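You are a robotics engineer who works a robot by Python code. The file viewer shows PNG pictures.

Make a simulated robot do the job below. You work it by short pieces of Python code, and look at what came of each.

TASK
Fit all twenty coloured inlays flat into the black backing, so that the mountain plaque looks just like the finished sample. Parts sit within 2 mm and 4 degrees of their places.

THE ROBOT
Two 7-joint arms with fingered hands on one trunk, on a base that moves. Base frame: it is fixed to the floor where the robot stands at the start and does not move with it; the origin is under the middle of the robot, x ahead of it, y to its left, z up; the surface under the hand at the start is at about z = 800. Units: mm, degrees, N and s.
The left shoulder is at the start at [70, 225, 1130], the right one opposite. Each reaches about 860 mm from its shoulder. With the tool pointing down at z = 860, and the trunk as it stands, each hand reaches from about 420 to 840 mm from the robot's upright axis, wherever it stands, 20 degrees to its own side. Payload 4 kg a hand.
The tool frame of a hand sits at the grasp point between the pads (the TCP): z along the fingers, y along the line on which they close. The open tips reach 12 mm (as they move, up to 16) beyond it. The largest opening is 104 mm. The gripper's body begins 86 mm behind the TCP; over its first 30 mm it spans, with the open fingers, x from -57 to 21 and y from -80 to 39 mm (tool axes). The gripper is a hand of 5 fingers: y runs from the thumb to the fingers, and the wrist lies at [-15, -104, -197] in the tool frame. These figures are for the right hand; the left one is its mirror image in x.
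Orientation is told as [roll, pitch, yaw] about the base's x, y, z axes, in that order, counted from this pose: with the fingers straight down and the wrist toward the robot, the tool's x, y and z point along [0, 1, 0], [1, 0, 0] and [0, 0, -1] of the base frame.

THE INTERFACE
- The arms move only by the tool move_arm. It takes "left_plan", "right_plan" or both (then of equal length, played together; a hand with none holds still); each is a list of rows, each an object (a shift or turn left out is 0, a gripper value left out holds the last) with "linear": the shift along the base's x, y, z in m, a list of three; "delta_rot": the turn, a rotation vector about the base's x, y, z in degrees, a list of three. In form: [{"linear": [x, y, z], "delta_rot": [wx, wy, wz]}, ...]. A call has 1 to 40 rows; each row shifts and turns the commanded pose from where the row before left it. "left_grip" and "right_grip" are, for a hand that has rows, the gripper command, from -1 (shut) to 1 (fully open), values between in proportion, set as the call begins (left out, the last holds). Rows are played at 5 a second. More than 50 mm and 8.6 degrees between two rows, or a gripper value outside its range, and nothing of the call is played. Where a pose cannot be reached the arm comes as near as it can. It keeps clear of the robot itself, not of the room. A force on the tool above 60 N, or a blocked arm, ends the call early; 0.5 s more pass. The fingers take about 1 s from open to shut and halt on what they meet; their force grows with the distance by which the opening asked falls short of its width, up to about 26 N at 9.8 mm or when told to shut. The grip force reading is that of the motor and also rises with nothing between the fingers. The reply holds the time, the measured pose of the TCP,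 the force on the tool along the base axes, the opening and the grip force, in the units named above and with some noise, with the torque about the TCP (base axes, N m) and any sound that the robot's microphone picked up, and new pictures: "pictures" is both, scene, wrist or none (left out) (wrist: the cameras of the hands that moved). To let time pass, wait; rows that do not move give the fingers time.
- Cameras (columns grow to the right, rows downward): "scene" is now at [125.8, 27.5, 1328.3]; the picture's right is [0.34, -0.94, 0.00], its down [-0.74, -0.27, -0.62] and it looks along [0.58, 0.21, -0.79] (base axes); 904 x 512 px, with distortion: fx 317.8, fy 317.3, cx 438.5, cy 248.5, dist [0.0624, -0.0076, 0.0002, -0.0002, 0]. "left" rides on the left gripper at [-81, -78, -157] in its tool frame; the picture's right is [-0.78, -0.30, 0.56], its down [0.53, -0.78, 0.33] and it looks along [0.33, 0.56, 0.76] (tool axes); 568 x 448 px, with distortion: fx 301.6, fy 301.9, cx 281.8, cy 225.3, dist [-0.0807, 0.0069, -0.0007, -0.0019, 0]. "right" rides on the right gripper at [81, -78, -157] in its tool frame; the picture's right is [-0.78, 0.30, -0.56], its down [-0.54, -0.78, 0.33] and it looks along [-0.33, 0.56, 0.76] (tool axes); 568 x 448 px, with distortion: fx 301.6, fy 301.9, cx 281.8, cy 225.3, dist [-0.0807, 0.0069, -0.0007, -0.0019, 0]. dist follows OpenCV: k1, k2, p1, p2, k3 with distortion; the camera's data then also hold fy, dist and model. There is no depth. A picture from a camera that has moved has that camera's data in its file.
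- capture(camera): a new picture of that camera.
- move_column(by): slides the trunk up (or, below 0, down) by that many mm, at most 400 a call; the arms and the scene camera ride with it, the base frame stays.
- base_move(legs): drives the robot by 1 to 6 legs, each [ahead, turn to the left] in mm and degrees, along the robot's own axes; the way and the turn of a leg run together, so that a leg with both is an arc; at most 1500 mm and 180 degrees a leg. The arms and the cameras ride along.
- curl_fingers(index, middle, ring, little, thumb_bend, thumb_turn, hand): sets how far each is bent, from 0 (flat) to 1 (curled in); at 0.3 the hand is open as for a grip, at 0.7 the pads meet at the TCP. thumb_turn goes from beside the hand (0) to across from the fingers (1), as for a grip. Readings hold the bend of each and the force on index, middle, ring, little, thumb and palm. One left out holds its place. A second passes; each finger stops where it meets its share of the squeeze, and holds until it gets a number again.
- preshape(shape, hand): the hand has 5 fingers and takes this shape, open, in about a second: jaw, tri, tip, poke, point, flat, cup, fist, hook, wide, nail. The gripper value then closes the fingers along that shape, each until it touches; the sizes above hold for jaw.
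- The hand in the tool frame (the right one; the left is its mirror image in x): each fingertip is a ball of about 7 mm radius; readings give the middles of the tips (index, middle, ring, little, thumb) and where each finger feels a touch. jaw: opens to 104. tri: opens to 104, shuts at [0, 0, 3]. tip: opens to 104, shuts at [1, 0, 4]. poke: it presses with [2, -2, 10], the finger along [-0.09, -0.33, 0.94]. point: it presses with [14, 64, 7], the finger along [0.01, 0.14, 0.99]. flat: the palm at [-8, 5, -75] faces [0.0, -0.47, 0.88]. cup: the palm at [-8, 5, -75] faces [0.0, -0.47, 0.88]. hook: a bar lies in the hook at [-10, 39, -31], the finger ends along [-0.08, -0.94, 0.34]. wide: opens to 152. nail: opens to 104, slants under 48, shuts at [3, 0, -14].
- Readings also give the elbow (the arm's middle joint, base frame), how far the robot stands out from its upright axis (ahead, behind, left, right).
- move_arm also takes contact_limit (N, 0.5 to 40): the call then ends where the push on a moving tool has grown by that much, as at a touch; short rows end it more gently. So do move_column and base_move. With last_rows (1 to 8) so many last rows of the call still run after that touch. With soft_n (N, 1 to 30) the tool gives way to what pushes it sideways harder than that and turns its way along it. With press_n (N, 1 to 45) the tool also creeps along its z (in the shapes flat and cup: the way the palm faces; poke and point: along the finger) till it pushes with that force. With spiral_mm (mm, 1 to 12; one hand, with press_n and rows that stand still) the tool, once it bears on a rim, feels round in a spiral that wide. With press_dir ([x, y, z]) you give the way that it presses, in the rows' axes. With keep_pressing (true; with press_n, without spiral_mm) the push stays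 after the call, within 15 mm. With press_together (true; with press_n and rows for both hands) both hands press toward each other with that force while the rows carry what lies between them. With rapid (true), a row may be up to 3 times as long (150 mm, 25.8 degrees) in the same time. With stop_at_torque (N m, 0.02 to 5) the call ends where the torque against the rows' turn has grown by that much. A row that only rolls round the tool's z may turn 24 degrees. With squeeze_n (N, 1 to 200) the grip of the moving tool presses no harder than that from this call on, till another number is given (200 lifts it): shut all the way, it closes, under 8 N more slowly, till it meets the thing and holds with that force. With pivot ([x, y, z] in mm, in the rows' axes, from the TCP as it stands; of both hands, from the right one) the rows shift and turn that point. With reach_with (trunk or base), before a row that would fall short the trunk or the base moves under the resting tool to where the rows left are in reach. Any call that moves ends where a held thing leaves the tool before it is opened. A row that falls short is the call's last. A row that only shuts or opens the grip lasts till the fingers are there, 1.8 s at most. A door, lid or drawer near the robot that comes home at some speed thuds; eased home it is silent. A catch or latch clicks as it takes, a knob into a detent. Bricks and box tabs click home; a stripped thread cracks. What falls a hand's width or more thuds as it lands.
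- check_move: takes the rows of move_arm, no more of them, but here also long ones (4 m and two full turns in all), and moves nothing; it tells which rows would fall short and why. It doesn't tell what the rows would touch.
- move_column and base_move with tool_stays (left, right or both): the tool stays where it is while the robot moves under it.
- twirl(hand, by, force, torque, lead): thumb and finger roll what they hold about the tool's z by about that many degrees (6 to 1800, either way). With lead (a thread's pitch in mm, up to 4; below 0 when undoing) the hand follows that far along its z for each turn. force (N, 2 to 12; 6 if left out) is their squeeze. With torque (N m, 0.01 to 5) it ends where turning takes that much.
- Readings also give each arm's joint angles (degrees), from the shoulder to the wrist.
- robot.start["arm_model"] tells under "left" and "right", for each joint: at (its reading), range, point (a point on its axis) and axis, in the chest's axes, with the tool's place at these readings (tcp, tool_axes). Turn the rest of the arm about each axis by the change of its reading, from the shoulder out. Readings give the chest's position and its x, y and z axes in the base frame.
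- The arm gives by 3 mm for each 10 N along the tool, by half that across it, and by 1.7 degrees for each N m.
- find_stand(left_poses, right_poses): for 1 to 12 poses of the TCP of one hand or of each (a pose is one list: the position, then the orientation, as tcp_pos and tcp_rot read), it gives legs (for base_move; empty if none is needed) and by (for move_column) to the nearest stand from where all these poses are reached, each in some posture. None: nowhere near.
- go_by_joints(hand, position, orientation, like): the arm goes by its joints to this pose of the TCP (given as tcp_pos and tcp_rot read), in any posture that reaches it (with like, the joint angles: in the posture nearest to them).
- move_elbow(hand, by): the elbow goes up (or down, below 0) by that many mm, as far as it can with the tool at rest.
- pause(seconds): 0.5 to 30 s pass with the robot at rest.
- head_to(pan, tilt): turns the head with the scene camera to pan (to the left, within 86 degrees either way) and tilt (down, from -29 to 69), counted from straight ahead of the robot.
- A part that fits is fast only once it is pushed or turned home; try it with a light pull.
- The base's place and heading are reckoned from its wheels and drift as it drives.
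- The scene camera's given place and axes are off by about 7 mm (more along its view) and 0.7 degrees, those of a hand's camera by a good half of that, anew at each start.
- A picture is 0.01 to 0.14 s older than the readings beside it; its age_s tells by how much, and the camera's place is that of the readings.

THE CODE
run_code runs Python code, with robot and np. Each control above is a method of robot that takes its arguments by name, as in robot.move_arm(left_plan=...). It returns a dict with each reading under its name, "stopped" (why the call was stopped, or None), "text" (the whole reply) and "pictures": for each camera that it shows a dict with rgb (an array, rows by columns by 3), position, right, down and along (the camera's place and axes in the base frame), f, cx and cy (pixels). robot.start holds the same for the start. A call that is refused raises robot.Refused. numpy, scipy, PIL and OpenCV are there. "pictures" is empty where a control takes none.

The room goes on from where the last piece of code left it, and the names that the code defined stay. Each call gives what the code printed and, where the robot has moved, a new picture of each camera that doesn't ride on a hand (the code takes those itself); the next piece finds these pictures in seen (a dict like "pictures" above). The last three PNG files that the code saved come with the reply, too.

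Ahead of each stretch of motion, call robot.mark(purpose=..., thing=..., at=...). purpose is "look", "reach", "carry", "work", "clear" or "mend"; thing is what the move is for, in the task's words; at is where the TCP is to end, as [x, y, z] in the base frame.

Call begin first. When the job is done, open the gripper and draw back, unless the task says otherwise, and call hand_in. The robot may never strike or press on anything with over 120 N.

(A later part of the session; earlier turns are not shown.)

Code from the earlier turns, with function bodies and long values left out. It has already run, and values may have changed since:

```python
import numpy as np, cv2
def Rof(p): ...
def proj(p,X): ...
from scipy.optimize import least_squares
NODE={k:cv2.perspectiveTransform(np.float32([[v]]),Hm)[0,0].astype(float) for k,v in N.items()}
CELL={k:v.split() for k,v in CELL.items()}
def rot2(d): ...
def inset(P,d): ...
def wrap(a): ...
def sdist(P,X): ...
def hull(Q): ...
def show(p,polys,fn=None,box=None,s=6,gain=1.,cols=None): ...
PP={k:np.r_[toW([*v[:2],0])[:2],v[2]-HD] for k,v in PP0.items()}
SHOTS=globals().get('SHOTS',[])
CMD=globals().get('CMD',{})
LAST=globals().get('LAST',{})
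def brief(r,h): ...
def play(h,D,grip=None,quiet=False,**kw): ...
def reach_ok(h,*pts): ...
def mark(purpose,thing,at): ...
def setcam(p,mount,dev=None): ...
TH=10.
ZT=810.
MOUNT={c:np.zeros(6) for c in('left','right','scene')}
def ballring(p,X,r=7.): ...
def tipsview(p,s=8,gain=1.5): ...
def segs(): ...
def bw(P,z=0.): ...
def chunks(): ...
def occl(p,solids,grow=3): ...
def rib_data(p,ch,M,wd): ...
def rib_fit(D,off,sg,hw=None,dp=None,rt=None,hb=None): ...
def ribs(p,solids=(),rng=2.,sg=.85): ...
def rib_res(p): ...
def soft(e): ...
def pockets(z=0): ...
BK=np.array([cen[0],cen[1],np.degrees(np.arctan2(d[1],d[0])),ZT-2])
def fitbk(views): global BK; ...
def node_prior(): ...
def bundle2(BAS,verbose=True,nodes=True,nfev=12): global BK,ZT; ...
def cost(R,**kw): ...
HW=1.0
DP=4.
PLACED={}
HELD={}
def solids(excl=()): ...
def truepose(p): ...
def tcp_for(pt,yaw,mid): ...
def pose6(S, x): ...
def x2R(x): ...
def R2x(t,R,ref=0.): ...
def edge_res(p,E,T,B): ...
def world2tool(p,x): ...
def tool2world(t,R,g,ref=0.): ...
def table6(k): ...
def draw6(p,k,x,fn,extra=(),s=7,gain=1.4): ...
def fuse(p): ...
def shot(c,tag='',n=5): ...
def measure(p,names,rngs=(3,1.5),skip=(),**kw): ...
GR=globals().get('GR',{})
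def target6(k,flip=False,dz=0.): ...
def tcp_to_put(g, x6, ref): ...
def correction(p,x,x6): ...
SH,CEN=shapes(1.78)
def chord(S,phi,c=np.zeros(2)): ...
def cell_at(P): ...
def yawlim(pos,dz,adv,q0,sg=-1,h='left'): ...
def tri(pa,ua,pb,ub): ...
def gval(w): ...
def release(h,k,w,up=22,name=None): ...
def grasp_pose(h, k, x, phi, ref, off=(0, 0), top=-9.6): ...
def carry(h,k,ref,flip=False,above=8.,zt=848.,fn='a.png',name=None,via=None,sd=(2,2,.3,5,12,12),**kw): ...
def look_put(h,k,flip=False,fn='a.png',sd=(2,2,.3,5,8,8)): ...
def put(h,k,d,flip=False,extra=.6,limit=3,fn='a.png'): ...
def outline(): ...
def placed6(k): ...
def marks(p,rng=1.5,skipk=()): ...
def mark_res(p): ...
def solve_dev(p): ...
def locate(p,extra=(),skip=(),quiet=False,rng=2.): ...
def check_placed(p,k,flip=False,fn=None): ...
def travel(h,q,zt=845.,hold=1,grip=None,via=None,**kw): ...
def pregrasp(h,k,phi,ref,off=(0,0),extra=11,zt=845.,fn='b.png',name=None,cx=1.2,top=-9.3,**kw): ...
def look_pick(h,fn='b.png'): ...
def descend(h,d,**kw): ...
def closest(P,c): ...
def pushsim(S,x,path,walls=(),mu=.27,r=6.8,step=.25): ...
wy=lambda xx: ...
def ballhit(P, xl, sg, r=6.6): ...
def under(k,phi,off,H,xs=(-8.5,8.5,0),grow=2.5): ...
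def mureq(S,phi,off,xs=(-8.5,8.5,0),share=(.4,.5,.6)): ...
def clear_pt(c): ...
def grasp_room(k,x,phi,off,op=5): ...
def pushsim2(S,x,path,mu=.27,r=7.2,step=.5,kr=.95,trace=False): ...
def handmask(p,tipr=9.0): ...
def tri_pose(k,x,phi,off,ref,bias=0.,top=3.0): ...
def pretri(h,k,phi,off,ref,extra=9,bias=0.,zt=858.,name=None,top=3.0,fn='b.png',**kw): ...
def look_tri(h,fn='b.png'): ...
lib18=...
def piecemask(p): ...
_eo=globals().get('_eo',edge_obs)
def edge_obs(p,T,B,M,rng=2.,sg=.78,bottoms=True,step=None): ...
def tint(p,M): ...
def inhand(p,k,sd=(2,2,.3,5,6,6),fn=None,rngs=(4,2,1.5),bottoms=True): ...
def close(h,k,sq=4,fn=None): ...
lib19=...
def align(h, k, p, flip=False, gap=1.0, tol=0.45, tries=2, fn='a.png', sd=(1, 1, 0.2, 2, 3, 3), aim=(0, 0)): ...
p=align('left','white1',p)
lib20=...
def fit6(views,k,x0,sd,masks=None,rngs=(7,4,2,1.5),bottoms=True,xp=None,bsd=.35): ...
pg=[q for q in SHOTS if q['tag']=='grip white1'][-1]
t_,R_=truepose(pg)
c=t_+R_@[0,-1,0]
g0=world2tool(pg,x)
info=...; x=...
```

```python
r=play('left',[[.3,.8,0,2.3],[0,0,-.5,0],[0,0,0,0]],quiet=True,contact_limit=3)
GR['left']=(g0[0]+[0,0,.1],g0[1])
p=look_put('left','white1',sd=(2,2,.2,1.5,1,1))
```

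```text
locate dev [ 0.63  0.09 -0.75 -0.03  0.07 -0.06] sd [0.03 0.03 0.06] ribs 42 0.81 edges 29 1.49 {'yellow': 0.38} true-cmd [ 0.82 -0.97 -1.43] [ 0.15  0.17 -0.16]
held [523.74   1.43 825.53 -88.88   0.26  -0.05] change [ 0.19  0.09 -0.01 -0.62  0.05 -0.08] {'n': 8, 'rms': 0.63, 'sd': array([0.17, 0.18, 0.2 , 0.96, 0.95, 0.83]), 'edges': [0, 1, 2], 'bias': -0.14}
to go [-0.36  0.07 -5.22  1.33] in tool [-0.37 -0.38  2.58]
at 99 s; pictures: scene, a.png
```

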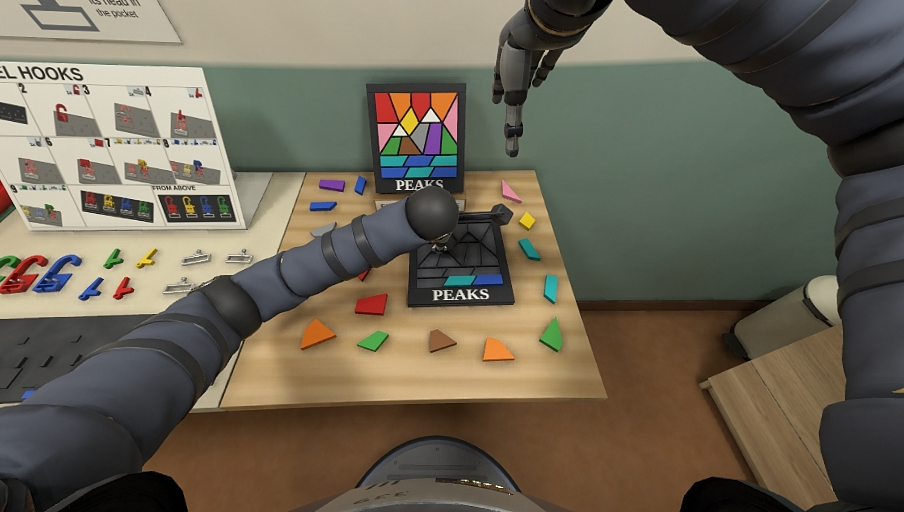

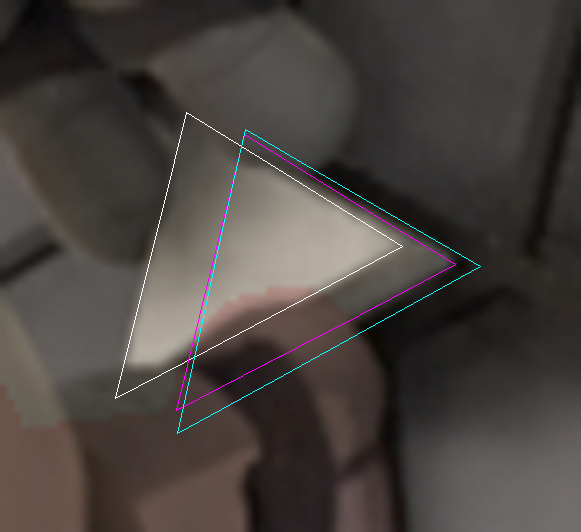

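```python
lib21=r'''
def put(h,k,d,flip=False,extra=.5,limit=2.5,fn='a.png',sd=(2,2,.4,3,6,6)):
    dz=d[2]-extra; n=int(np.ceil(-dz/1.6))
    D=([[d[0],d[1],0,d[3]]] if np.abs([d[0],d[1],d[3]]).max()>1e-6 else [])+[[0,0,dz/n,0]]*n+[[0,0,0,0]]*2
    r=play(h,D,contact_limit=limit)
    p=shot(h,'down '+k); x=inhand(p,k,sd=sd,fn=fn,bottoms=False); T6=target6(k,flip); e=x-T6; e[3]=wrap(e[3]); print('off target',np.round(e,2)); p['e']=e
    return p
'''
open('lib21.py','w').write(lib21); exec(lib21)
p=put('left','white1',[0,0,p['d'][2],0])
```

```text
t100.8 left tcp [524.6   2.1 825.3] rpy [0.2 0.1 3.1] cmd [524.6   2.1 825.3   3.1] F [-0.3  1.   1.2] w 9.5 gf 3.0 tips [-9.0, 9.9, 4.9] [-0.4, -14.2, 2.4] ff [2.2, 1.8, 0.1, 0.0, 4.1, 0.0] stop stopped in row 4 (left hand): the force on the tool changed by as much as was asked; the commanded pose now lies on the row's line, as far along as the tool got
    {'left_touch': [[-5.7, 7.3, 3.4], [4.3, 6.8, 4.1], None, None, [-1.0, -9.8, 5.1]], "left joints allow a turn about the tool's z of": [230.0, -100.0]}
locate dev [-0.52  0.12  0.3  -0.02  0.02 -0.05] sd [0.03 0.03 0.06] ribs 41 0.8 edges 25 1.13 {'yellow': 0.32} true-cmd [-0.57  0.34  0.62] [ 0.15  0.17 -0.06]
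held [523.57   1.8  823.32 -87.41   0.5    2.17] change [-0.1  -0.28 -0.01  1.51  0.24  2.24] {'n': 7, 'rms': 0.37, 'sd': array([0.31, 0.28, 0.4 , 1.71, 3.03, 2.75]), 'edges': [0, 1, 2], 'bias': -0.06}
off target [0.18 0.31 3.01 0.14 0.5  2.17]
at 101 s; pictures: scene, a.png
```

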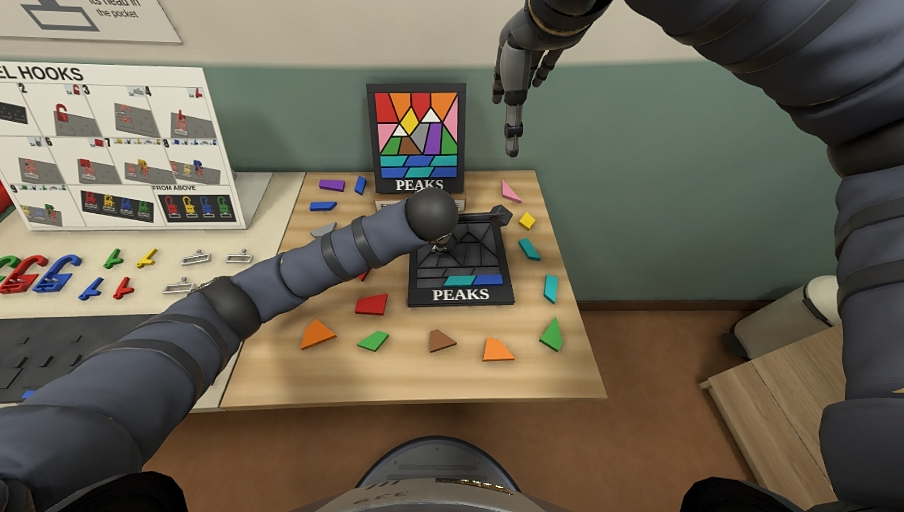

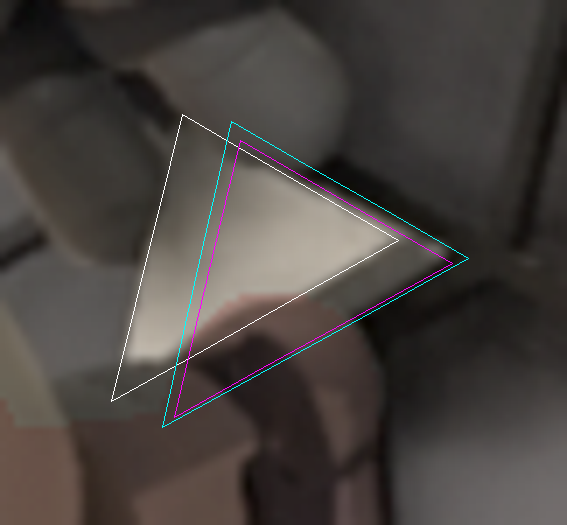

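```python
def release(h,k,w,up=22,name=None):
    mark('clear',name or k+' inlay',CMD[h]+[0,0,up,0])
    r=play(h,[[0,0,0,0],[0,0,0,0],[0,0,3,0],[0,0,(up-3)*.6,0],[0,0,(up-3)*.4,0]],grip=gval(w),quiet=True); HELD.pop(h,None); return r
r=release('left','white1',17,up=28,name='small white inlay'); brief(r,'left')
p=shot('left','after white1'); check_placed(p,'white1',fn='a.png')
```

```text
t102.8 left tcp [524.5   2.8 854.9] rpy [0.2 0.1 3.1] cmd [524.6   2.1 853.3   3.1] F [-0.7 -0.7  1. ] w 18.3 gf 0.1 tips [-8.7, 16.2, 4.3] [-0.3, -16.6, 3.2] ff [0.0, 0.1, 0.0, 0.1, 0.0, 0.0] stop None
    {"left joints allow a turn about the tool's z of": [230.0, -20.0]}
locate dev [-0.35 -0.3   0.53  0.    0.07 -0.02] sd [0.04 0.05 0.06] ribs 53 0.82 edges 33 1.21 {'pink2': 0.22, 'yellow': 0.45} true-cmd [-0.32  0.56  2.27] [ 0.13  0.18 -0.06]
placed white1 flat fit [-0.05  0.36  1.23] 8 0.3 [0, 1, 2] free [-0.04  0.31  0.    1.18  0.39 -1.51] 0.23 [0.34 0.44 0.98 0.95 3.01 2.75]
at 103 s; pictures: scene, a.png
```

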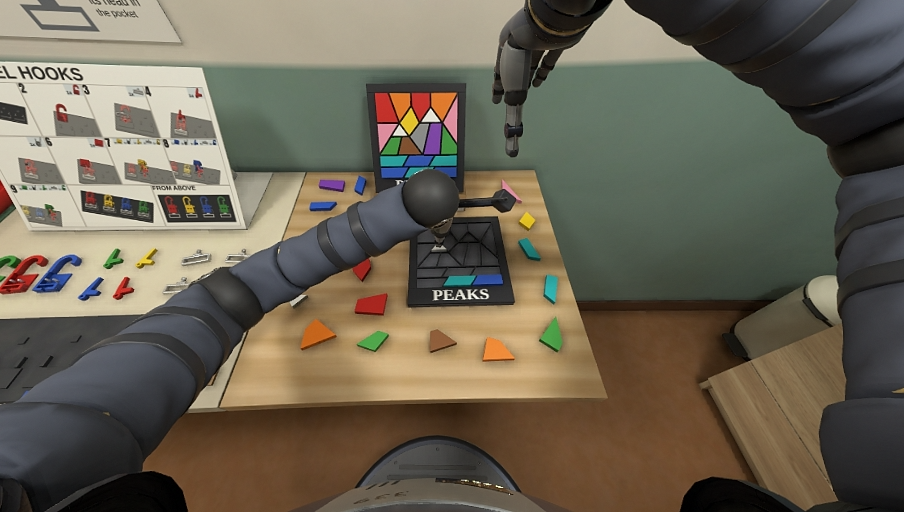

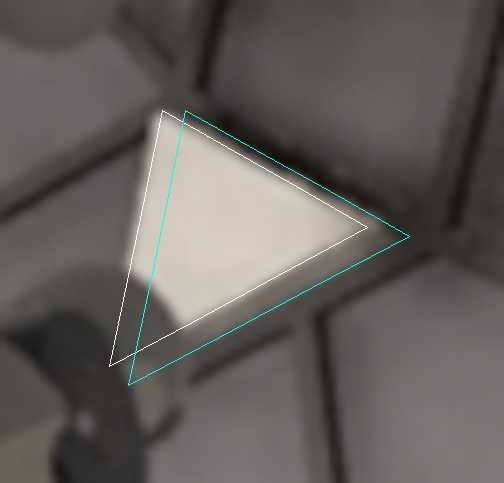

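```python
XS=(-8.8,8.8,0.)
def eq_grasps(k):
    S=SH[k]; out=[]
    for v in range(len(S)):
        a_,b_=S[v]-S[v-1],S[v]-S[(v+1)%len(S)]; bis=a_/np.linalg.norm(a_)+b_/np.linalg.norm(b_); ph0=np.degrees(np.arctan2(bis[1],bis[0])); best=None
        for ph in ph0+np.arange(-30,30.1,1.):
            P=S@rot2(90-ph).T; lo,hi=P[v,0]-9,P[v,0]+9
            def dif(o):
                A,B=ballhit(P,o+XS[0],1),ballhit(P,o+XS[1],1)
                return (-99 if A is None else A[0])-(-99 if B is None else B[0])
            if not(dif(lo)<0<dif(hi)): continue
            for i in range(14):
                m=(lo+hi)/2
                if dif(m)<0: lo=m
                else: hi=m
            mu,H=mureq(S,ph,m,XS,share=np.linspace(.2,.8,13))
            if H is not None and (best is None or mu<best[0]): best=(mu,ph%360,m,H)
        if best and best[0]<.15: out.append((CELL[k][v],)+best)
    return out
def floor_h(P,placed):
    h=np.full(len(P),DP)
    for j,v in CELL.items():
        h[sdist(np.array([NODE[n] for n in v]),P)<-HW]=0
        if j in placed: h[sdist(SH[j]+CEN[j],P)<0]=TH
    return h
def setdown(k,phi,off,H,placed,e=0.):
    # height of the inlay's bottom over the pocket floor when a finger first bears on something
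    res=[]; g=np.mgrid[-8:8.1:.7,-8:24.1:.7].reshape(2,-1).T
    for h,xl,sg in zip(H,XS,(1,1,-1)):
        s=np.linspace(0,22,12); ax=np.c_[s*np.sin(.9),s*np.cos(.9)]
        d2=49-g[:,:1]**2-(g[:,1:]-ax[:,0])**2; low=np.where(d2>0,ax[:,1]-np.sqrt(np.maximum(d2,0)),99).min(1)
        nail=(np.abs(g[:,0])<3.4)&(g[:,1]>-3)&(g[:,1]<6); low[nail]=np.minimum(low[nail],-8.5+.75*(g[nail,1]+2))
        P=CEN[k]+np.c_[off+xl+g[:,0],h[0]+sg*g[:,1]]@rot2(phi-90).T
        res.append(max(0,(floor_h(P,placed)-(TH+e+low)).max()))
    return np.round(res,1)
EQ={}
for k in['white2','pink1','pink2','green2','orange2','grey','orange1','green1']:
    EQ[k]=eq_grasps(k); print(k,np.round(PP[k]),'->',np.round(bw(CEN[k])[:2]))
    for v,mu,ph,off,H in EQ[k]:
        print(f"   {v} phi {ph:.0f} off {off:.1f} mu {mu:.2f} y {H[0][0]:.0f} {H[2][0]:.0f} normals {np.round(np.degrees([np.arctan2(h[2][0],abs(h[2][1])) for h in H]))} pick {wrap(PP[k][2]+ph):.0f} place {wrap(BK[2]+ph):.0f}",under(k,ph,off,H,XS,5),setdown(k,ph,off,H,PLACED))
```

```text
white2 [408. 265.  88.] -> [553. -61.]
   B phi 90 off -0.0 mu 0.01 y 16 -15 normals [-52.  52.  -0.] pick 179 place 3 [['red2'], ['orange2'], ['grey', 'purple']] [2.8 2.8 2.8]
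   D phi 214 off 3.1 mu 0.03 y 18 -17 normals [-56.  72.   4.] pick -58 place 126 [['grey'], ['red2', 'yellow'], ['orange2']] [2.8 0.  0. ]
   F phi 327 off -2.8 mu 0.02 y 18 -17 normals [-71.  57.  -5.] pick 56 place -120 [['orange2', 'pink2'], ['purple'], ['red2']] [0.  2.8 0. ]
pink1 [575. 138. 137.] -> [519.  32.]
   L1 phi 141 off 4.9 mu 0.02 y 23 -17 normals [-39.  51.   3.] pick -82 place 53 [[], ['red1'], ['green1', 'white1']] [2.8 2.8 8.8]
   L2 phi 265 off 8.5 mu 0.13 y 33 -24 normals [-59.  85.   5.] pick 42 place 177 [['green1', 'teal1'], [], ['red1']] [2.8 2.8 0. ]
   C phi 10 off -11.7 mu 0.07 y 28 -19 normals [-80.  46. -10.] pick 147 place -78 [['orange1', 'red1', 'yellow'], ['white1'], []] [0.  8.8 2.8]
pink2 [ 703. -164.  296.] -> [ 548. -106.]
   F phi 181 off -2.5 mu 0.01 y 21 -16 normals [-35.  31.  -1.] pick 117 place 93 [['green2', 'purple'], ['orange2', 'white2'], []] [1.2 0.  2.8]
green2 [ 343. -195.  234.] -> [504. -99.]
   F phi 93 off -7.0 mu 0.07 y 33 -26 normals [-83.  57.  -3.] pick -33 place 5 [['purple', 'white2'], ['pink2'], ['teal3']] [0.  2.8 0. ]
   M phi 218 off -5.8 mu 0.01 y 24 -19 normals [-52.  42.  -2.] pick 92 place 130 [['teal3'], ['purple'], ['pink2']] [2.8 2.8 1.8]
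   R2 phi 295 off -6.1 mu 0.07 y 28 -44 normals [-65.  25.  -2.] pick 169 place -153 [[], ['teal3'], ['orange2', 'pink2', 'purple', 'white2']] [2.8 0.  2.8]
   R1 phi 360 off 11.8 mu 0.01 y 25 -21 normals [-8.  9. -4.] pick -126 place -88 [[], [], ['purple']] [2.8 2.8 0. ]
orange2 [341. 210. 234.] -> [580. -83.]
   T3 phi 145 off 1.3 mu 0.02 y 29 -23 normals [-35.  55.   5.] pick 19 place 57 [['red2'], [], ['pink2']] [0.  2.8 0. ]
   B phi 209 off 2.0 mu 0.07 y 26 -41 normals [-9. 29.  3.] pick 83 place 121 [['white2'], ['red2'], []] [0.  0.  2.8]
   F phi 271 off 0.9 mu 0.01 y 31 -25 normals [-59.  53.  -1.] pick 145 place -176 [['pink2'], ['purple', 'white2'], []] [2.8 2.8 2.8]
   TR phi 36 off 1.8 mu 0.02 y 33 -27 normals [-54.  66.   2.] pick -90 place -52 [[], ['pink2'], ['white2']] [2.8 2.8 0. ]
grey [574. 252.  46.] -> [517. -41.]
   I phi 170 off -3.1 mu 0.01 y 22 -18 normals [-47.  31.  -5.] pick -144 place 82 [['brown'], ['white1', 'yellow'], ['purple']] [2.8 0.  0. ]
   K phi 272 off -1.1 mu 0.03 y 31 -30 normals [-73.  55.  -2.] pick -42 place -176 [['blueM', 'purple'], ['blueM', 'brown'], ['red2', 'white2', 'yellow']] [0.  2.8 2.8]
   E phi 37 off -7.7 mu 0.02 y 28 -24 normals [-53.  51.  -0.] pick 83 place -51 [['white2'], ['purple'], ['brown']] [2.8 2.8 0. ]
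orange1 [307. -90. 345.] -> [576.  -2.]
   T1 phi 142 off 1.4 mu 0.01 y 27 -23 normals [-56.  52.  -1.] pick 127 place 55 [['red1'], [], ['red2', 'yellow']] [2.8 2.8 0. ]
   C phi 267 off 2.1 mu 0.01 y 30 -25 normals [-54.  68.   3.] pick -108 place 179 [['yellow'], ['pink1', 'red1'], []] [2.8 0.  2.8]
   A phi 321 off -0.7 mu 0.05 y 23 -35 normals [-6.  0. -1.] pick -54 place -126 [['red2', 'yellow'], ['yellow'], ['red1']] [2.8 0.  2.8]
   T2 phi 28 off -5.3 mu 0.05 y 26 -21 normals [-62.  28.  -9.] pick 13 place -60 [[], ['red2'], ['red1']] [2.8 0.  0. ]
green1 [329. 110. 252.] -> [494.  18.]
   G phi 91 off 7.2 mu 0.10 y 25 -22 normals [-14.   1.  -1.] pick -17 place 3 [['pink1', 'white1'], ['white1'], ['teal1']] [4.2 8.8 0. ]
   L2 phi 219 off 2.4 mu 0.06 y 27 -33 normals [-51.  75.   1.] pick 111 place 131 [['teal1'], ['pink1'], ['brown', 'white1', 'yellow']] [2.8 2.8 8.8]
   J phi 317 off 3.0 mu 0.01 y 19 -17 normals [-27.  47.   7.] pick -151 place -131 [['brown', 'teal1'], ['teal1'], ['pink1']] [0.  2.8 0. ]
   H phi 37 off -3.1 mu 0.05 y 25 -35 normals [-53.  53.  -3.] pick -71 place -51 [['white1'], ['brown'], ['teal1']] [8.8 2.8 2.8]
at 103 s; pictures: none, as the robot has not moved
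```

```python
print(reach_ok('left',[574,252,850,-42],[574,252,813,-42],[574,252,856,-42],[517,-41,856,-176],[517,-41,822,-176]))
print(reach_ok('left',[408,265,850,56],[408,265,813,56],[408,265,856,56],[553,-61,856,-120],[553,-61,822,-120]))
print(reach_ok('left',[341,210,850,19],[341,210,813,19],[341,210,856,19],[580,-83,856,57],[580,-83,822,57]))
g=[e_ for e_ in EQ['grey'] if e_[0]=='K'][0]
p=pretri('left','grey',g[2],g[3],-42,extra=10,top=3.8,name='grey inlay')
```

```text
every row is in reach
every row is in reach
left hand would fall short: row 1, 2, 3, 4 (row 1: joint 4, 6 at its end (1 is at the shoulder); short by 64.0 mm and 4.0 degrees; another posture of the arm reaches the last pose; with reach_with the robot looks for a place from which the rows are in reach)
t105.3 left tcp [574.2 252.9 831.1] rpy [ -0.2   0.  -41.9] cmd [575.7 251.7 829.  -41.9] F [-0.2  0.   0.1] w 57.9 gf 0.1 tips [-7.6, 35.9, 3.4] [0.2, -37.9, 3.3] ff [0.1, 0.0, 0.1, 0.0, 0.1, 0.0] stop None
    {"left joints allow a turn about the tool's z of": [150.0, -170.0]}
locate dev [ 0.02 -0.64  0.16 -0.04  0.   -0.04] sd [0.18 0.18 0.28] ribs 10 0.43 edges 3 0.94 {'pink1': 0.4, 'red2': 0.36} true-cmd [-1.21  0.79  2.28] [-0.28 -0.05  0.03]
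pick grey [ 0.02 -0.26 -0.42] {'n': 25, 'rms': 0.6, 'sd': array([0.05, 0.08, 0.05, 0.17, 0.05, 0.05]), 'edges': [0, 1, 2, 3], 'bias': 0.1}
to go [  1.23  -1.06 -17.47  -0.44] width 48.2 tips [[-7.6, 35.9, 3.4], [9.2, 36.8, 3.8], [0.2, -37.9, 3.3]]
at 105 s; pictures: scene, b.png
```

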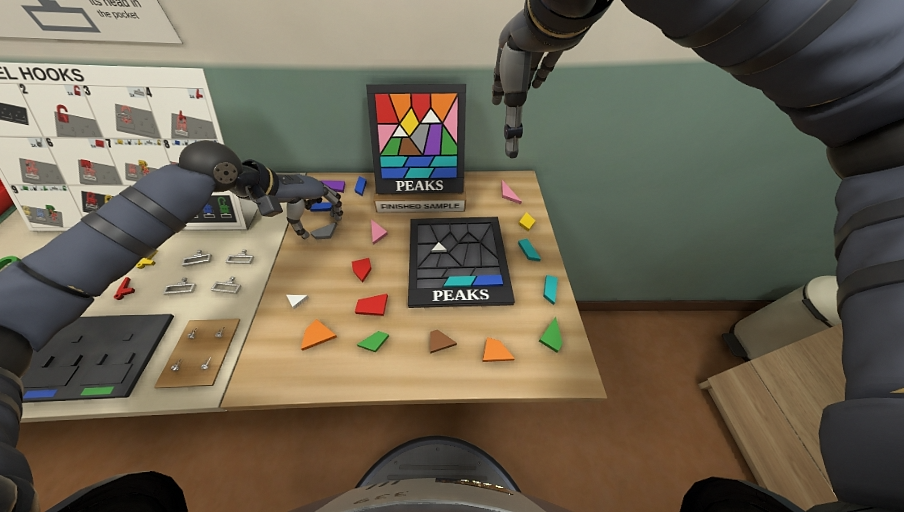

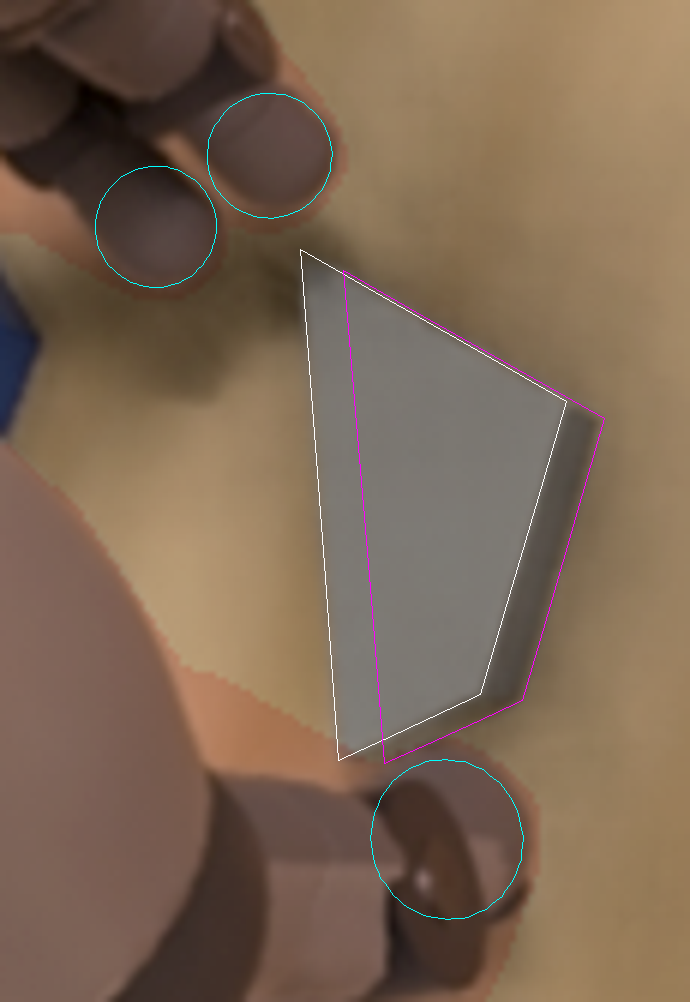

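```python
r=descend('left',p['d']+[0,0,-.3,0],contact_limit=3)
if not r['stopped']:
    p=close('left','grey',sq=2.5,fn='b.png'); print(LAST['r']['left_fingertips'])
```

```text
t106.6 left tcp [576.8 250.9 813.8] rpy [ -0.3  -0.1 -42.5] cmd [576.9 250.7 811.2 -42.4] F [ 0.8  0.1 -0.6] w 57.9 gf 0.0 tips [-7.6, 35.9, 3.4] [0.2, -37.9, 3.3] ff [0.0, 0.1, 0.0, 0.0, 0.0, 0.0] stop None
    {"left joints allow a turn about the tool's z of": [150.0, -180.0]}
t107.7 left tcp [576.9 251.3 814.1] rpy [ -0.3  -0.1 -42.5] cmd [576.9 250.7 811.2 -42.4] F [-0.4 -0.3 -0.3] w 44.7 gf 0.0 tips [-8.1, 31.3, 4.2] [-0.3, -33.2, 3.7] ff [0.3, 0.5, 0.1, 0.1, 0.3, 0.0] stop None
    {'left_mean force': [-0.08, 0.27, 0.26], 'left_touch': [[-2.8, 26.8, 4.1], [3.4, 21.7, 3.9], None, None, [-0.4, -25.3, 3.3]], "left joints allow a turn about the tool's z of": [150.0, -180.0]}
locate dev [-0.41  0.36 -0.64  0.03 -0.01  0.  ] sd [0.3  0.33 0.32] ribs 5 0.46 edges 2 0.51 {'pink1': 0.39} true-cmd [-0.4   1.    1.97] [-0.28 -0.06 -0.1 ]
gripped grey [-0.39 -0.03 -0.   -1.42 -0.08 -1.07] {'n': 22, 'rms': 0.66, 'sd': array([0.06, 0.13, 0.05, 0.47, 0.89, 0.84]), 'edges': [0, 1, 2], 'bias': -0.13} in tool [-2.08 -1.84  3.2 ]
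[[-8.1, 31.3, 4.2], [9.0, 23.7, 3.9], [24.6, -7.6, -55.3], [36.6, -8.7, -62.0], [-0.3, -33.2, 3.7]]
at 108 s; pictures: scene, b.png
```

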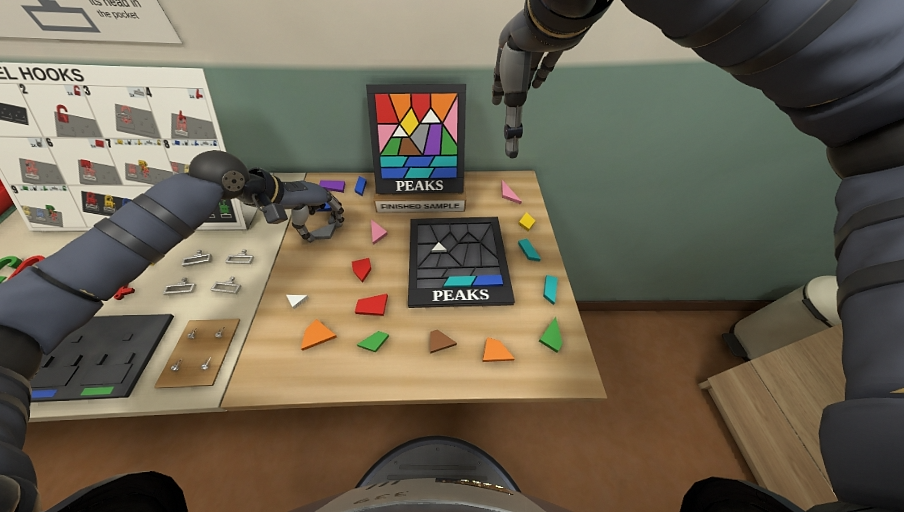

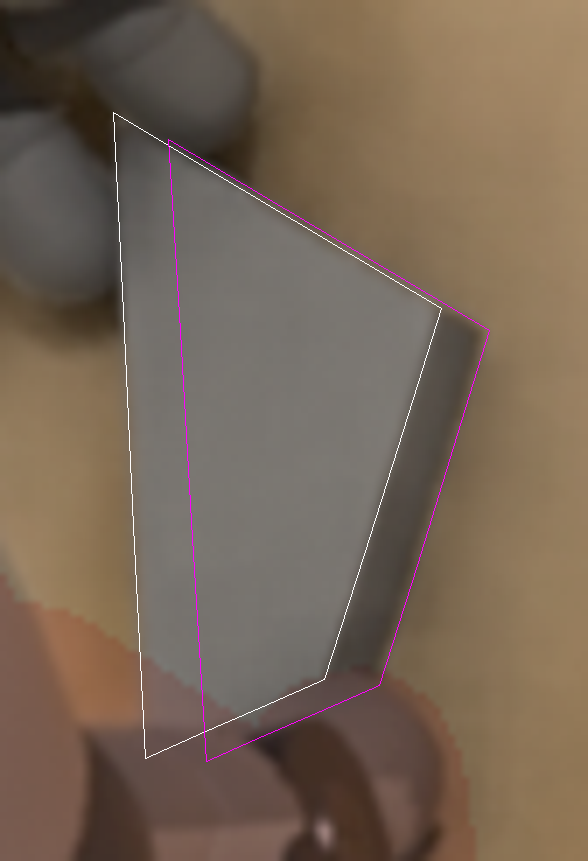

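```python
def regrip_look(h,k,x0,fn=None):
    p=shot(h,'grip '+k); locate(p,extra=[pose6(SH[k],x0)]); M=piecemask(p)
    x,info=fit6([p],k,x0,[5,5,.05,8,1.5,1.5],rngs=(7,4,2,1.5),masks=[M]); GR[h]=world2tool(p,x); p['x']=x
    print('gripped',k,np.round(x-table6(k),2),info,'in tool',np.round(GR[h][0],2))
    if fn: draw6(tint(p,M),k,x,fn)
    return p
r=play('left',[[0,0,0,0]]*3); print(r['left_fingertips'])
p=regrip_look('left','grey',p['x']*[1,1,1,1,0,0],'b.png')
```

```text
t108.8 left tcp [576.9 251.3 814.1] rpy [ -0.3  -0.1 -42.5] cmd [576.9 250.7 811.2 -42.4] F [-0.7  0.4  0.2] w 36.7 gf 0.0 tips [-8.1, 31.3, 4.2] [-0.5, -34.1, 2.7] ff [0.7, 1.4, 0.0, 0.0, 1.1, 0.0] stop None
    {'left_mean force': [-0.15, -0.25, 0.28], 'left_touch': [[-4.5, 26.3, 4.1], [4.5, 8.9, 5.3], None, None, [-0.1, -27.2, 2.4]], "left joints allow a turn about the tool's z of": [150.0, -180.0]}
[[-8.1, 31.3, 4.2], [8.9, 10.0, 4.5], [24.6, -7.6, -55.3], [36.6, -8.7, -62.0], [-0.5, -34.1, 2.7]]
locate dev [-0.42  0.33 -0.63  0.03 -0.01  0.  ] sd [0.3  0.33 0.32] ribs 5 0.44 edges 2 0.51 {'pink1': 0.38} true-cmd [-0.4   0.97  1.98] [-0.29 -0.06 -0.1 ]
gripped grey [-4.19 -1.32 -0.01  1.34  0.1  -0.91] {'n': 22, 'rms': 0.84, 'sd': array([0.06, 0.11, 0.05, 0.36, 0.79, 0.8 ]), 'edges': [0, 1, 2], 'bias': -0.16} in tool [-5.57 -3.79  3.23]
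at 109 s; pictures: scene, b.png
```

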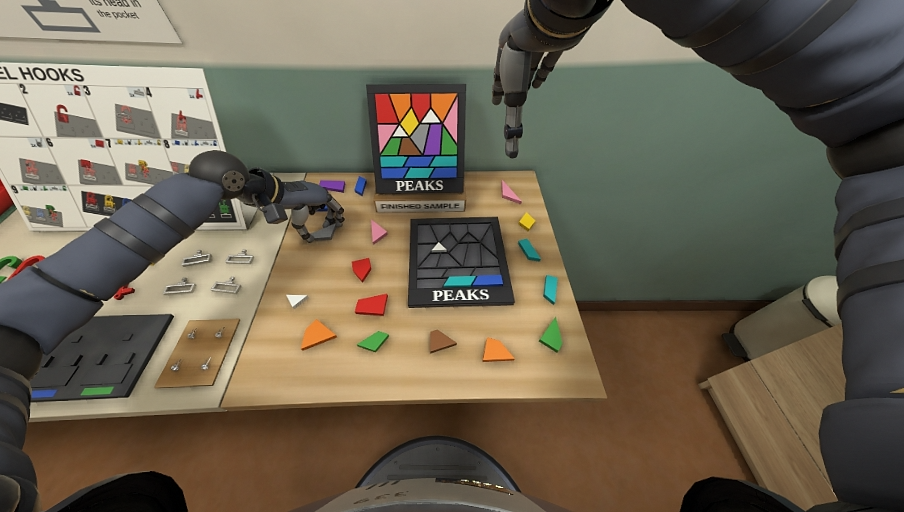

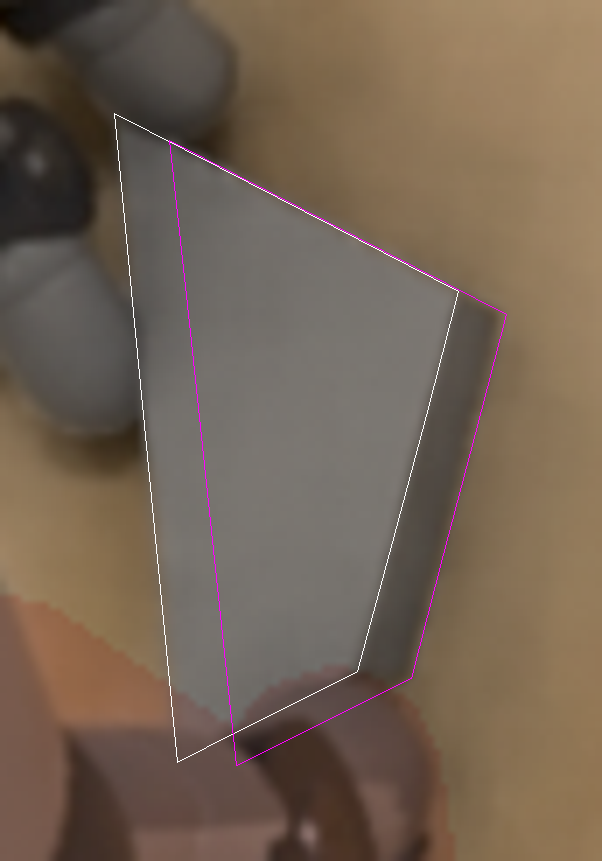

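```python
t_,R_=truepose(p); T,B=pose6(SH['grey'],p['x']); print(CELL['grey']); print(np.round((T-t_)@R_,1)); print(r['left_bend'])
```

```text
['D', 'I', 'K', 'E']
[[ -5.5 -27.1   3.5]
 [-26.4  -3.2   3.6]
 [ -2.5  29.7   2.9]
 [ 12.8 -27.    3.1]]
[0.52, 0.67, 0.95, 0.97, 0.52, 1.0]
at 109 s; pictures: none, as the robot has not moved
```

```python
r=play('left',[[0,0,0,0]]*2); print(r['left_fingertips'])
p=regrip_look('left','grey',p['x']*[1,1,1,1,0,0],'b.png')
```

```text
t109.4 left tcp [576.8 251.4 814.2] rpy [ -0.3  -0.1 -42.5] cmd [576.9 250.7 811.2 -42.4] F [-1.   0.2  0.7] w 33.5 gf 2.3 tips [-8.1, 31.3, 4.2] [-1.5, -31.9, 3.5] ff [1.8, 1.9, 0.1, 0.0, 2.9, 0.0] stop None
    {'left_mean force': [-0.01, -0.21, 0.46], 'left_touch': [[-5.2, 27.6, 4.1], [3.8, 6.9, 4.4], None, None, [-1.4, -26.0, 2.7]], "left joints allow a turn about the tool's z of": [150.0, -180.0]}
[[-8.1, 31.3, 4.2], [8.7, 8.1, 3.4], [24.0, -7.1, -57.5], [36.0, -8.7, -65.5], [-1.5, -31.9, 3.5]]
locate dev [-0.44  0.33 -0.66  0.03 -0.    0.  ] sd [0.3  0.33 0.32] ribs 5 0.44 edges 2 0.51 {'pink1': 0.38} true-cmd [-0.56  1.02  2.02] [-0.29 -0.05 -0.1 ]
gripped grey [-3.87 -2.51 -0.01  1.7   0.57 -0.86] {'n': 21, 'rms': 0.74, 'sd': array([0.06, 0.11, 0.05, 0.34, 0.78, 0.79]), 'edges': [0, 1, 2], 'bias': -0.15} in tool [-6.16 -2.6   3.27]
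at 109 s; pictures: scene, b.png
```

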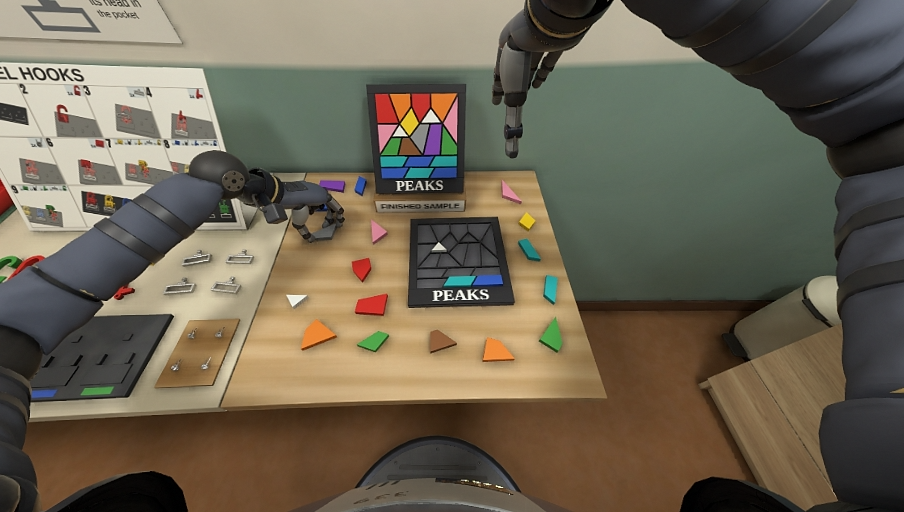

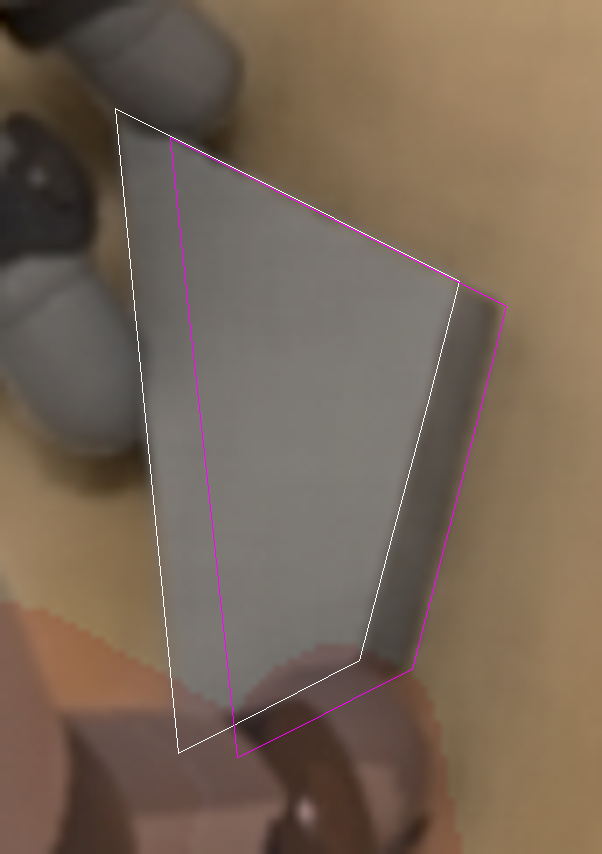

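```python
p=carry('left','grey',-176,zt=858,above=8,name='grey inlay',sd=(2,2,.3,4,5,5))
```

```text
t114.7 left tcp [514.  -47.1 833.2] rpy [   0.     0.1 -177.6] cmd [ 514.8  -47.1  831.9 -177.6] F [ 0.7  0.5 -0.4] w 33.2 gf 2.6 tips [-8.1, 31.3, 4.2] [-1.5, -31.9, 3.5] ff [1.9, 1.8, 0.1, 0.0, 2.9, 0.1] stop None
    {'left_touch': [[-5.1, 28.4, 3.7], [3.1, 6.6, 3.9], None, None, [-1.2, -26.4, 2.9]], "left joints allow a turn about the tool's z of": [40.0, -280.0]}
locate dev [-0.41 -0.68 -0.18  0.07 -0.04  0.01] sd [0.04 0.03 0.05] ribs 30 1.3 edges 26 0.57 {'red1': 0.3, 'brown': 0.13} true-cmd [-0.99 -0.28  1.13] [-0.14  0.15 -0.01]
held [515.87 -41.23 829.37 -87.68  -1.48   0.14] change [-0.29 -0.17 -0.08 -0.12 -0.32  0.15] {'n': 18, 'rms': 0.71, 'sd': array([0.15, 0.15, 0.29, 0.47, 1.17, 0.8 ]), 'edges': [0, 1, 2], 'bias': -0.2}
to go [ 1.28  0.43 -9.06  0.13] in tool [-6.01 -2.3   3.65]
at 115 s; pictures: scene, a.png
```

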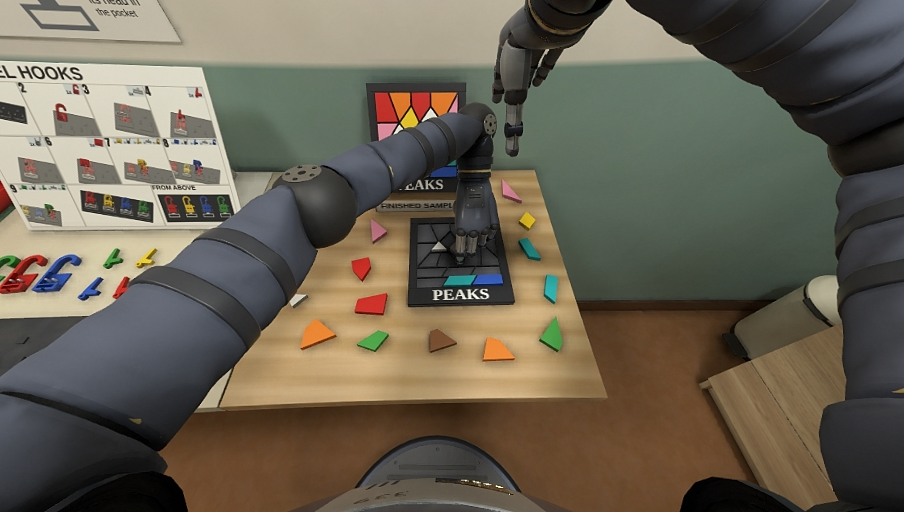

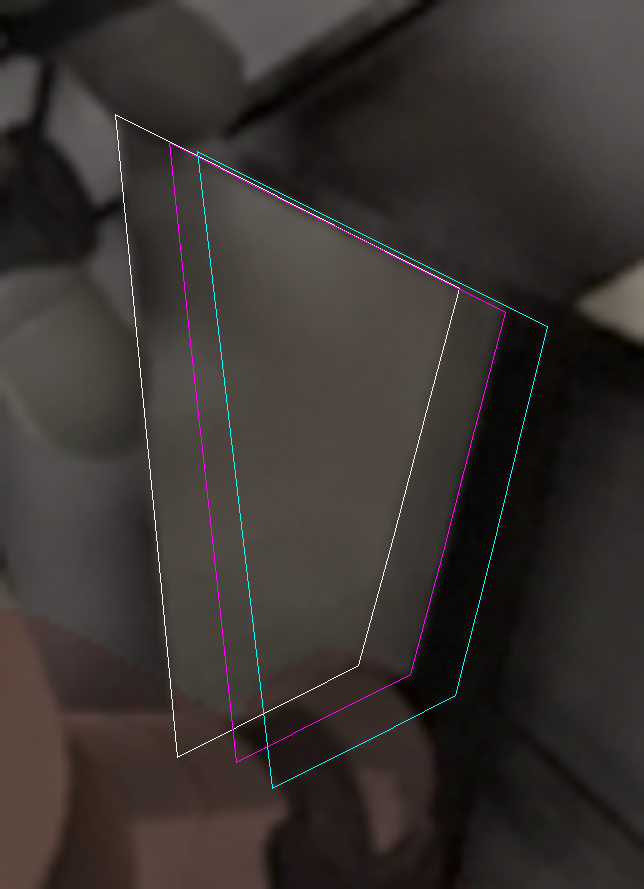

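```python
print(np.round(rib_res(p)*[q['sd'] for q in p['ribs']],2))
show(p,pockets(),'b.png',(200,120,480,420),4,2.2)
def align(h,k,p,flip=False,gap=1.2,tol=.55,tries=2,fn='a.png',sd=(1,1,.2,1.5,2,2),aim=(0,0)):
    for i in range(tries):
        d=p['d'].copy(); d[:2]+=aim; T,B=pose6(SH[k],p['x']); low=B[:,2].min()-(BK[3]+gap); rad=np.linalg.norm(SH[k],axis=1).max()
        if abs(np.radians(d[3]))*rad<.45: d[3]=0
        if np.hypot(d[0],d[1])<tol and d[3]==0: break
        dz=-max(0,min(low,6)); GR[h]=p['g']
        play(h,[[d[0],d[1],dz*.3,d[3]],[0,0,dz*.7,0],[0,0,0,0]],quiet=True,contact_limit=3)
        if LAST['r']['stopped']: brief(LAST['r'],h)
        p=look_put(h,k,flip,fn,sd)
    return p
p=align('left','grey',p,tries=1)
```

```text
[-0.27 -0.23 -0.19 -0.22 -0.17 -0.3  -0.07 -0.04 -0.16  0.15  0.09 -0.06 -0.02  0.22 -0.22 -0.18 -0.16  0.39  0.22  0.14  0.25  0.39 -0.06  0.01 -0.    0.09  0.11  0.05  0.32  0.27]
locate dev [-0.15 -1.   -0.2   0.12 -0.05  0.05] sd [0.04 0.03 0.05] ribs 31 1.33 edges 26 0.6 {'red1': 0.3, 'brown': 0.11} true-cmd [-1.69  0.35  0.38] [-0.14  0.18  0.02]
held [516.41 -40.21 825.25 -87.8   -2.1    0.39] change [-0.03 -0.04 -0.05 -0.14 -0.63  0.28] {'n': 20, 'rms': 0.71, 'sd': array([0.12, 0.11, 0.2 , 0.38, 1.  , 0.72]), 'edges': [0, 1, 2], 'bias': -0.22}
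to go [ 0.75 -0.59 -4.94  0.24] in tool [-5.97 -2.27  3.71]
at 116 s; pictures: scene, b.png, a.png
```

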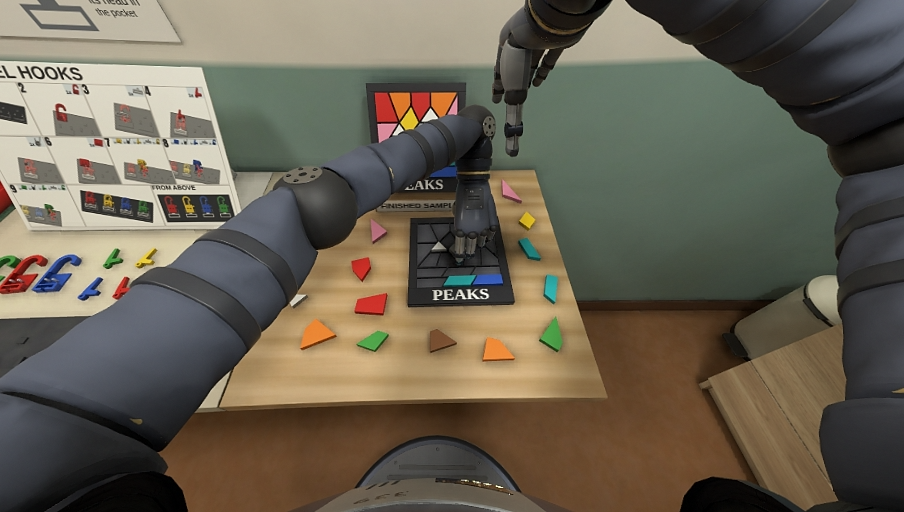

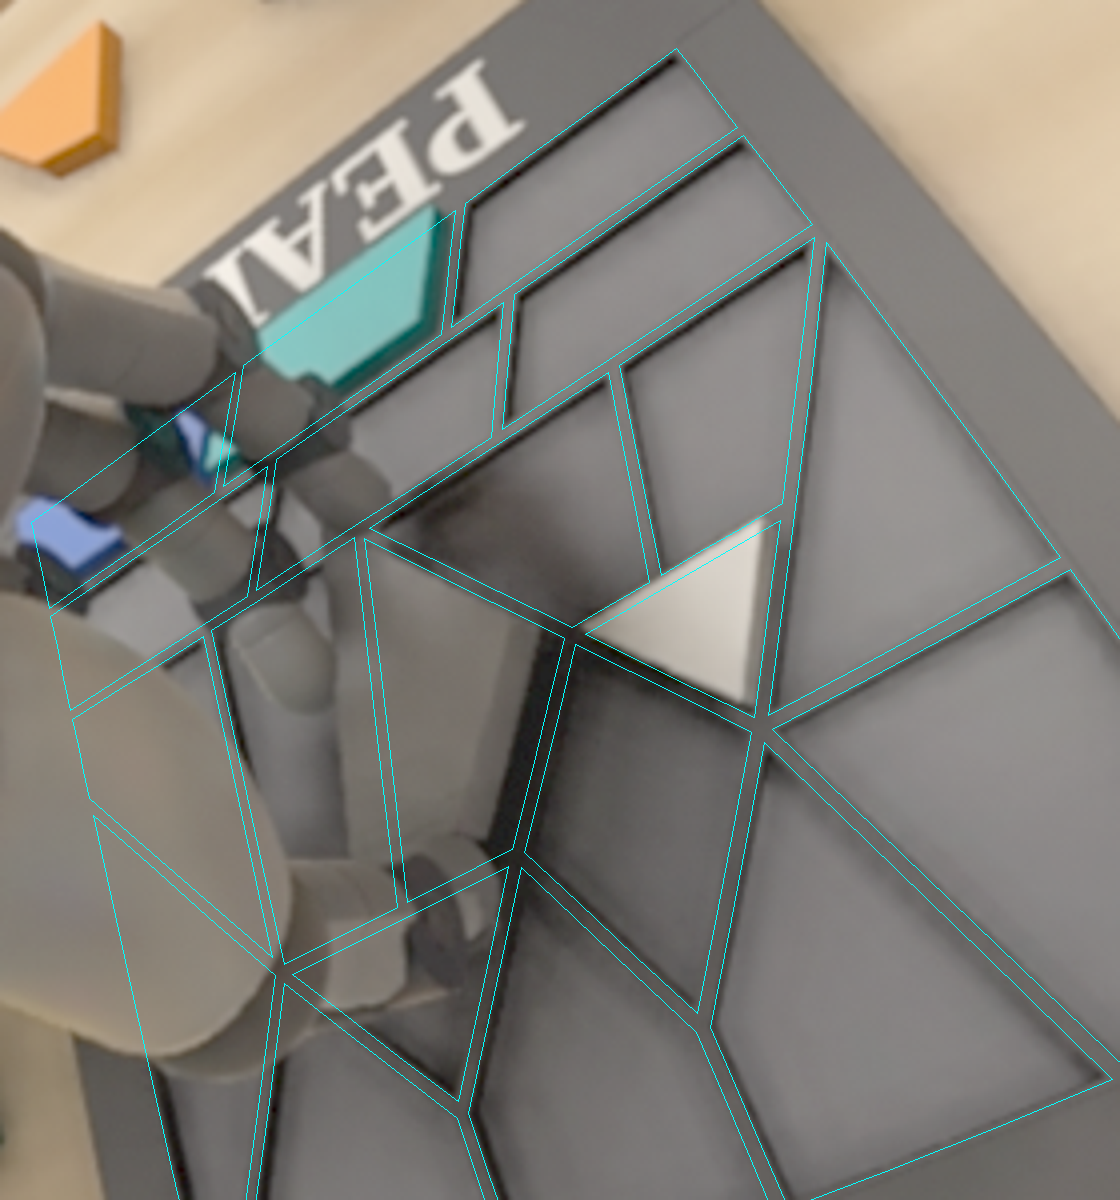

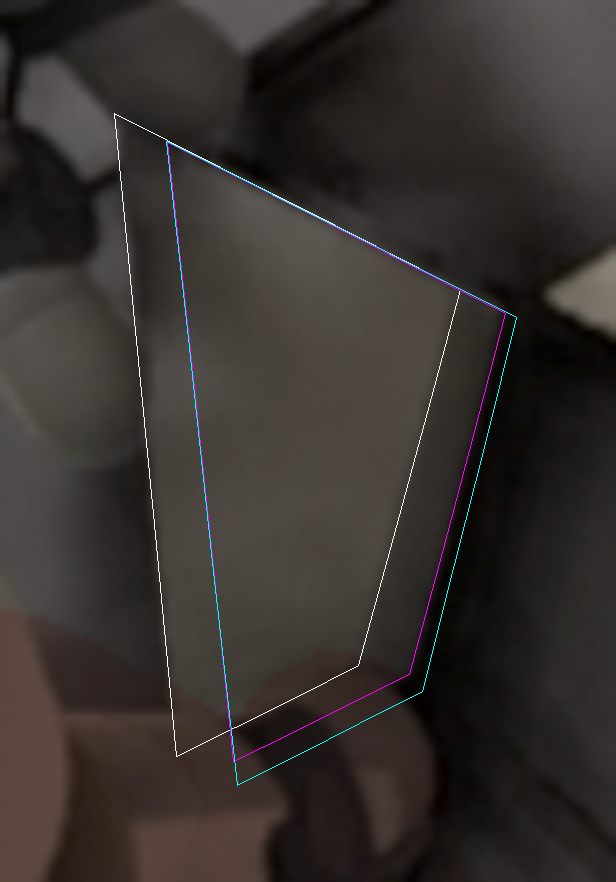

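```python
GR['left']=p['g']
p=put('left','grey',[.75,-.5,p['d'][2],0])
```

```text
t117.2 left tcp [515.  -46.8 826.5] rpy [   0.     0.2 -177.6] cmd [ 515.   -46.8  826.5 -177.6] F [-0.3  0.6 -0.1] w 33.2 gf 2.1 tips [-8.1, 31.3, 4.2] [-1.5, -31.9, 3.5] ff [2.1, 2.6, 0.0, 0.1, 2.7, 0.0] stop stopped in row 6 (left hand): the force on the tool changed by as much as was asked; the commanded pose now lies on the row's line, as far along as the tool got
    {'left_touch': [[-5.0, 28.4, 3.8], [3.5, 6.5, 6.2], None, None, [-1.4, -25.4, 2.8]], "left joints allow a turn about the tool's z of": [30.0, -280.0]}
locate dev [-0.03 -0.63  0.15  0.07 -0.02  0.1 ] sd [0.04 0.03 0.05] ribs 30 1.25 edges 26 0.57 {'red1': 0.26, 'brown': 0.1} true-cmd [ 0.34 -0.36 -0.31] [-0.1   0.19  0.06]
held [517.25 -41.05 822.51 -88.1   -0.85   0.56] change [-0.15  0.05  0.01 -0.32  1.29  0.18] {'n': 15, 'rms': 0.75, 'sd': array([0.24, 0.19, 0.39, 0.39, 1.51, 0.93]), 'edges': [0, 1, 2], 'bias': 0.07}
off target [ 0.12 -0.25  2.2  -0.55 -0.85  0.56]
at 117 s; pictures: scene, a.png
```

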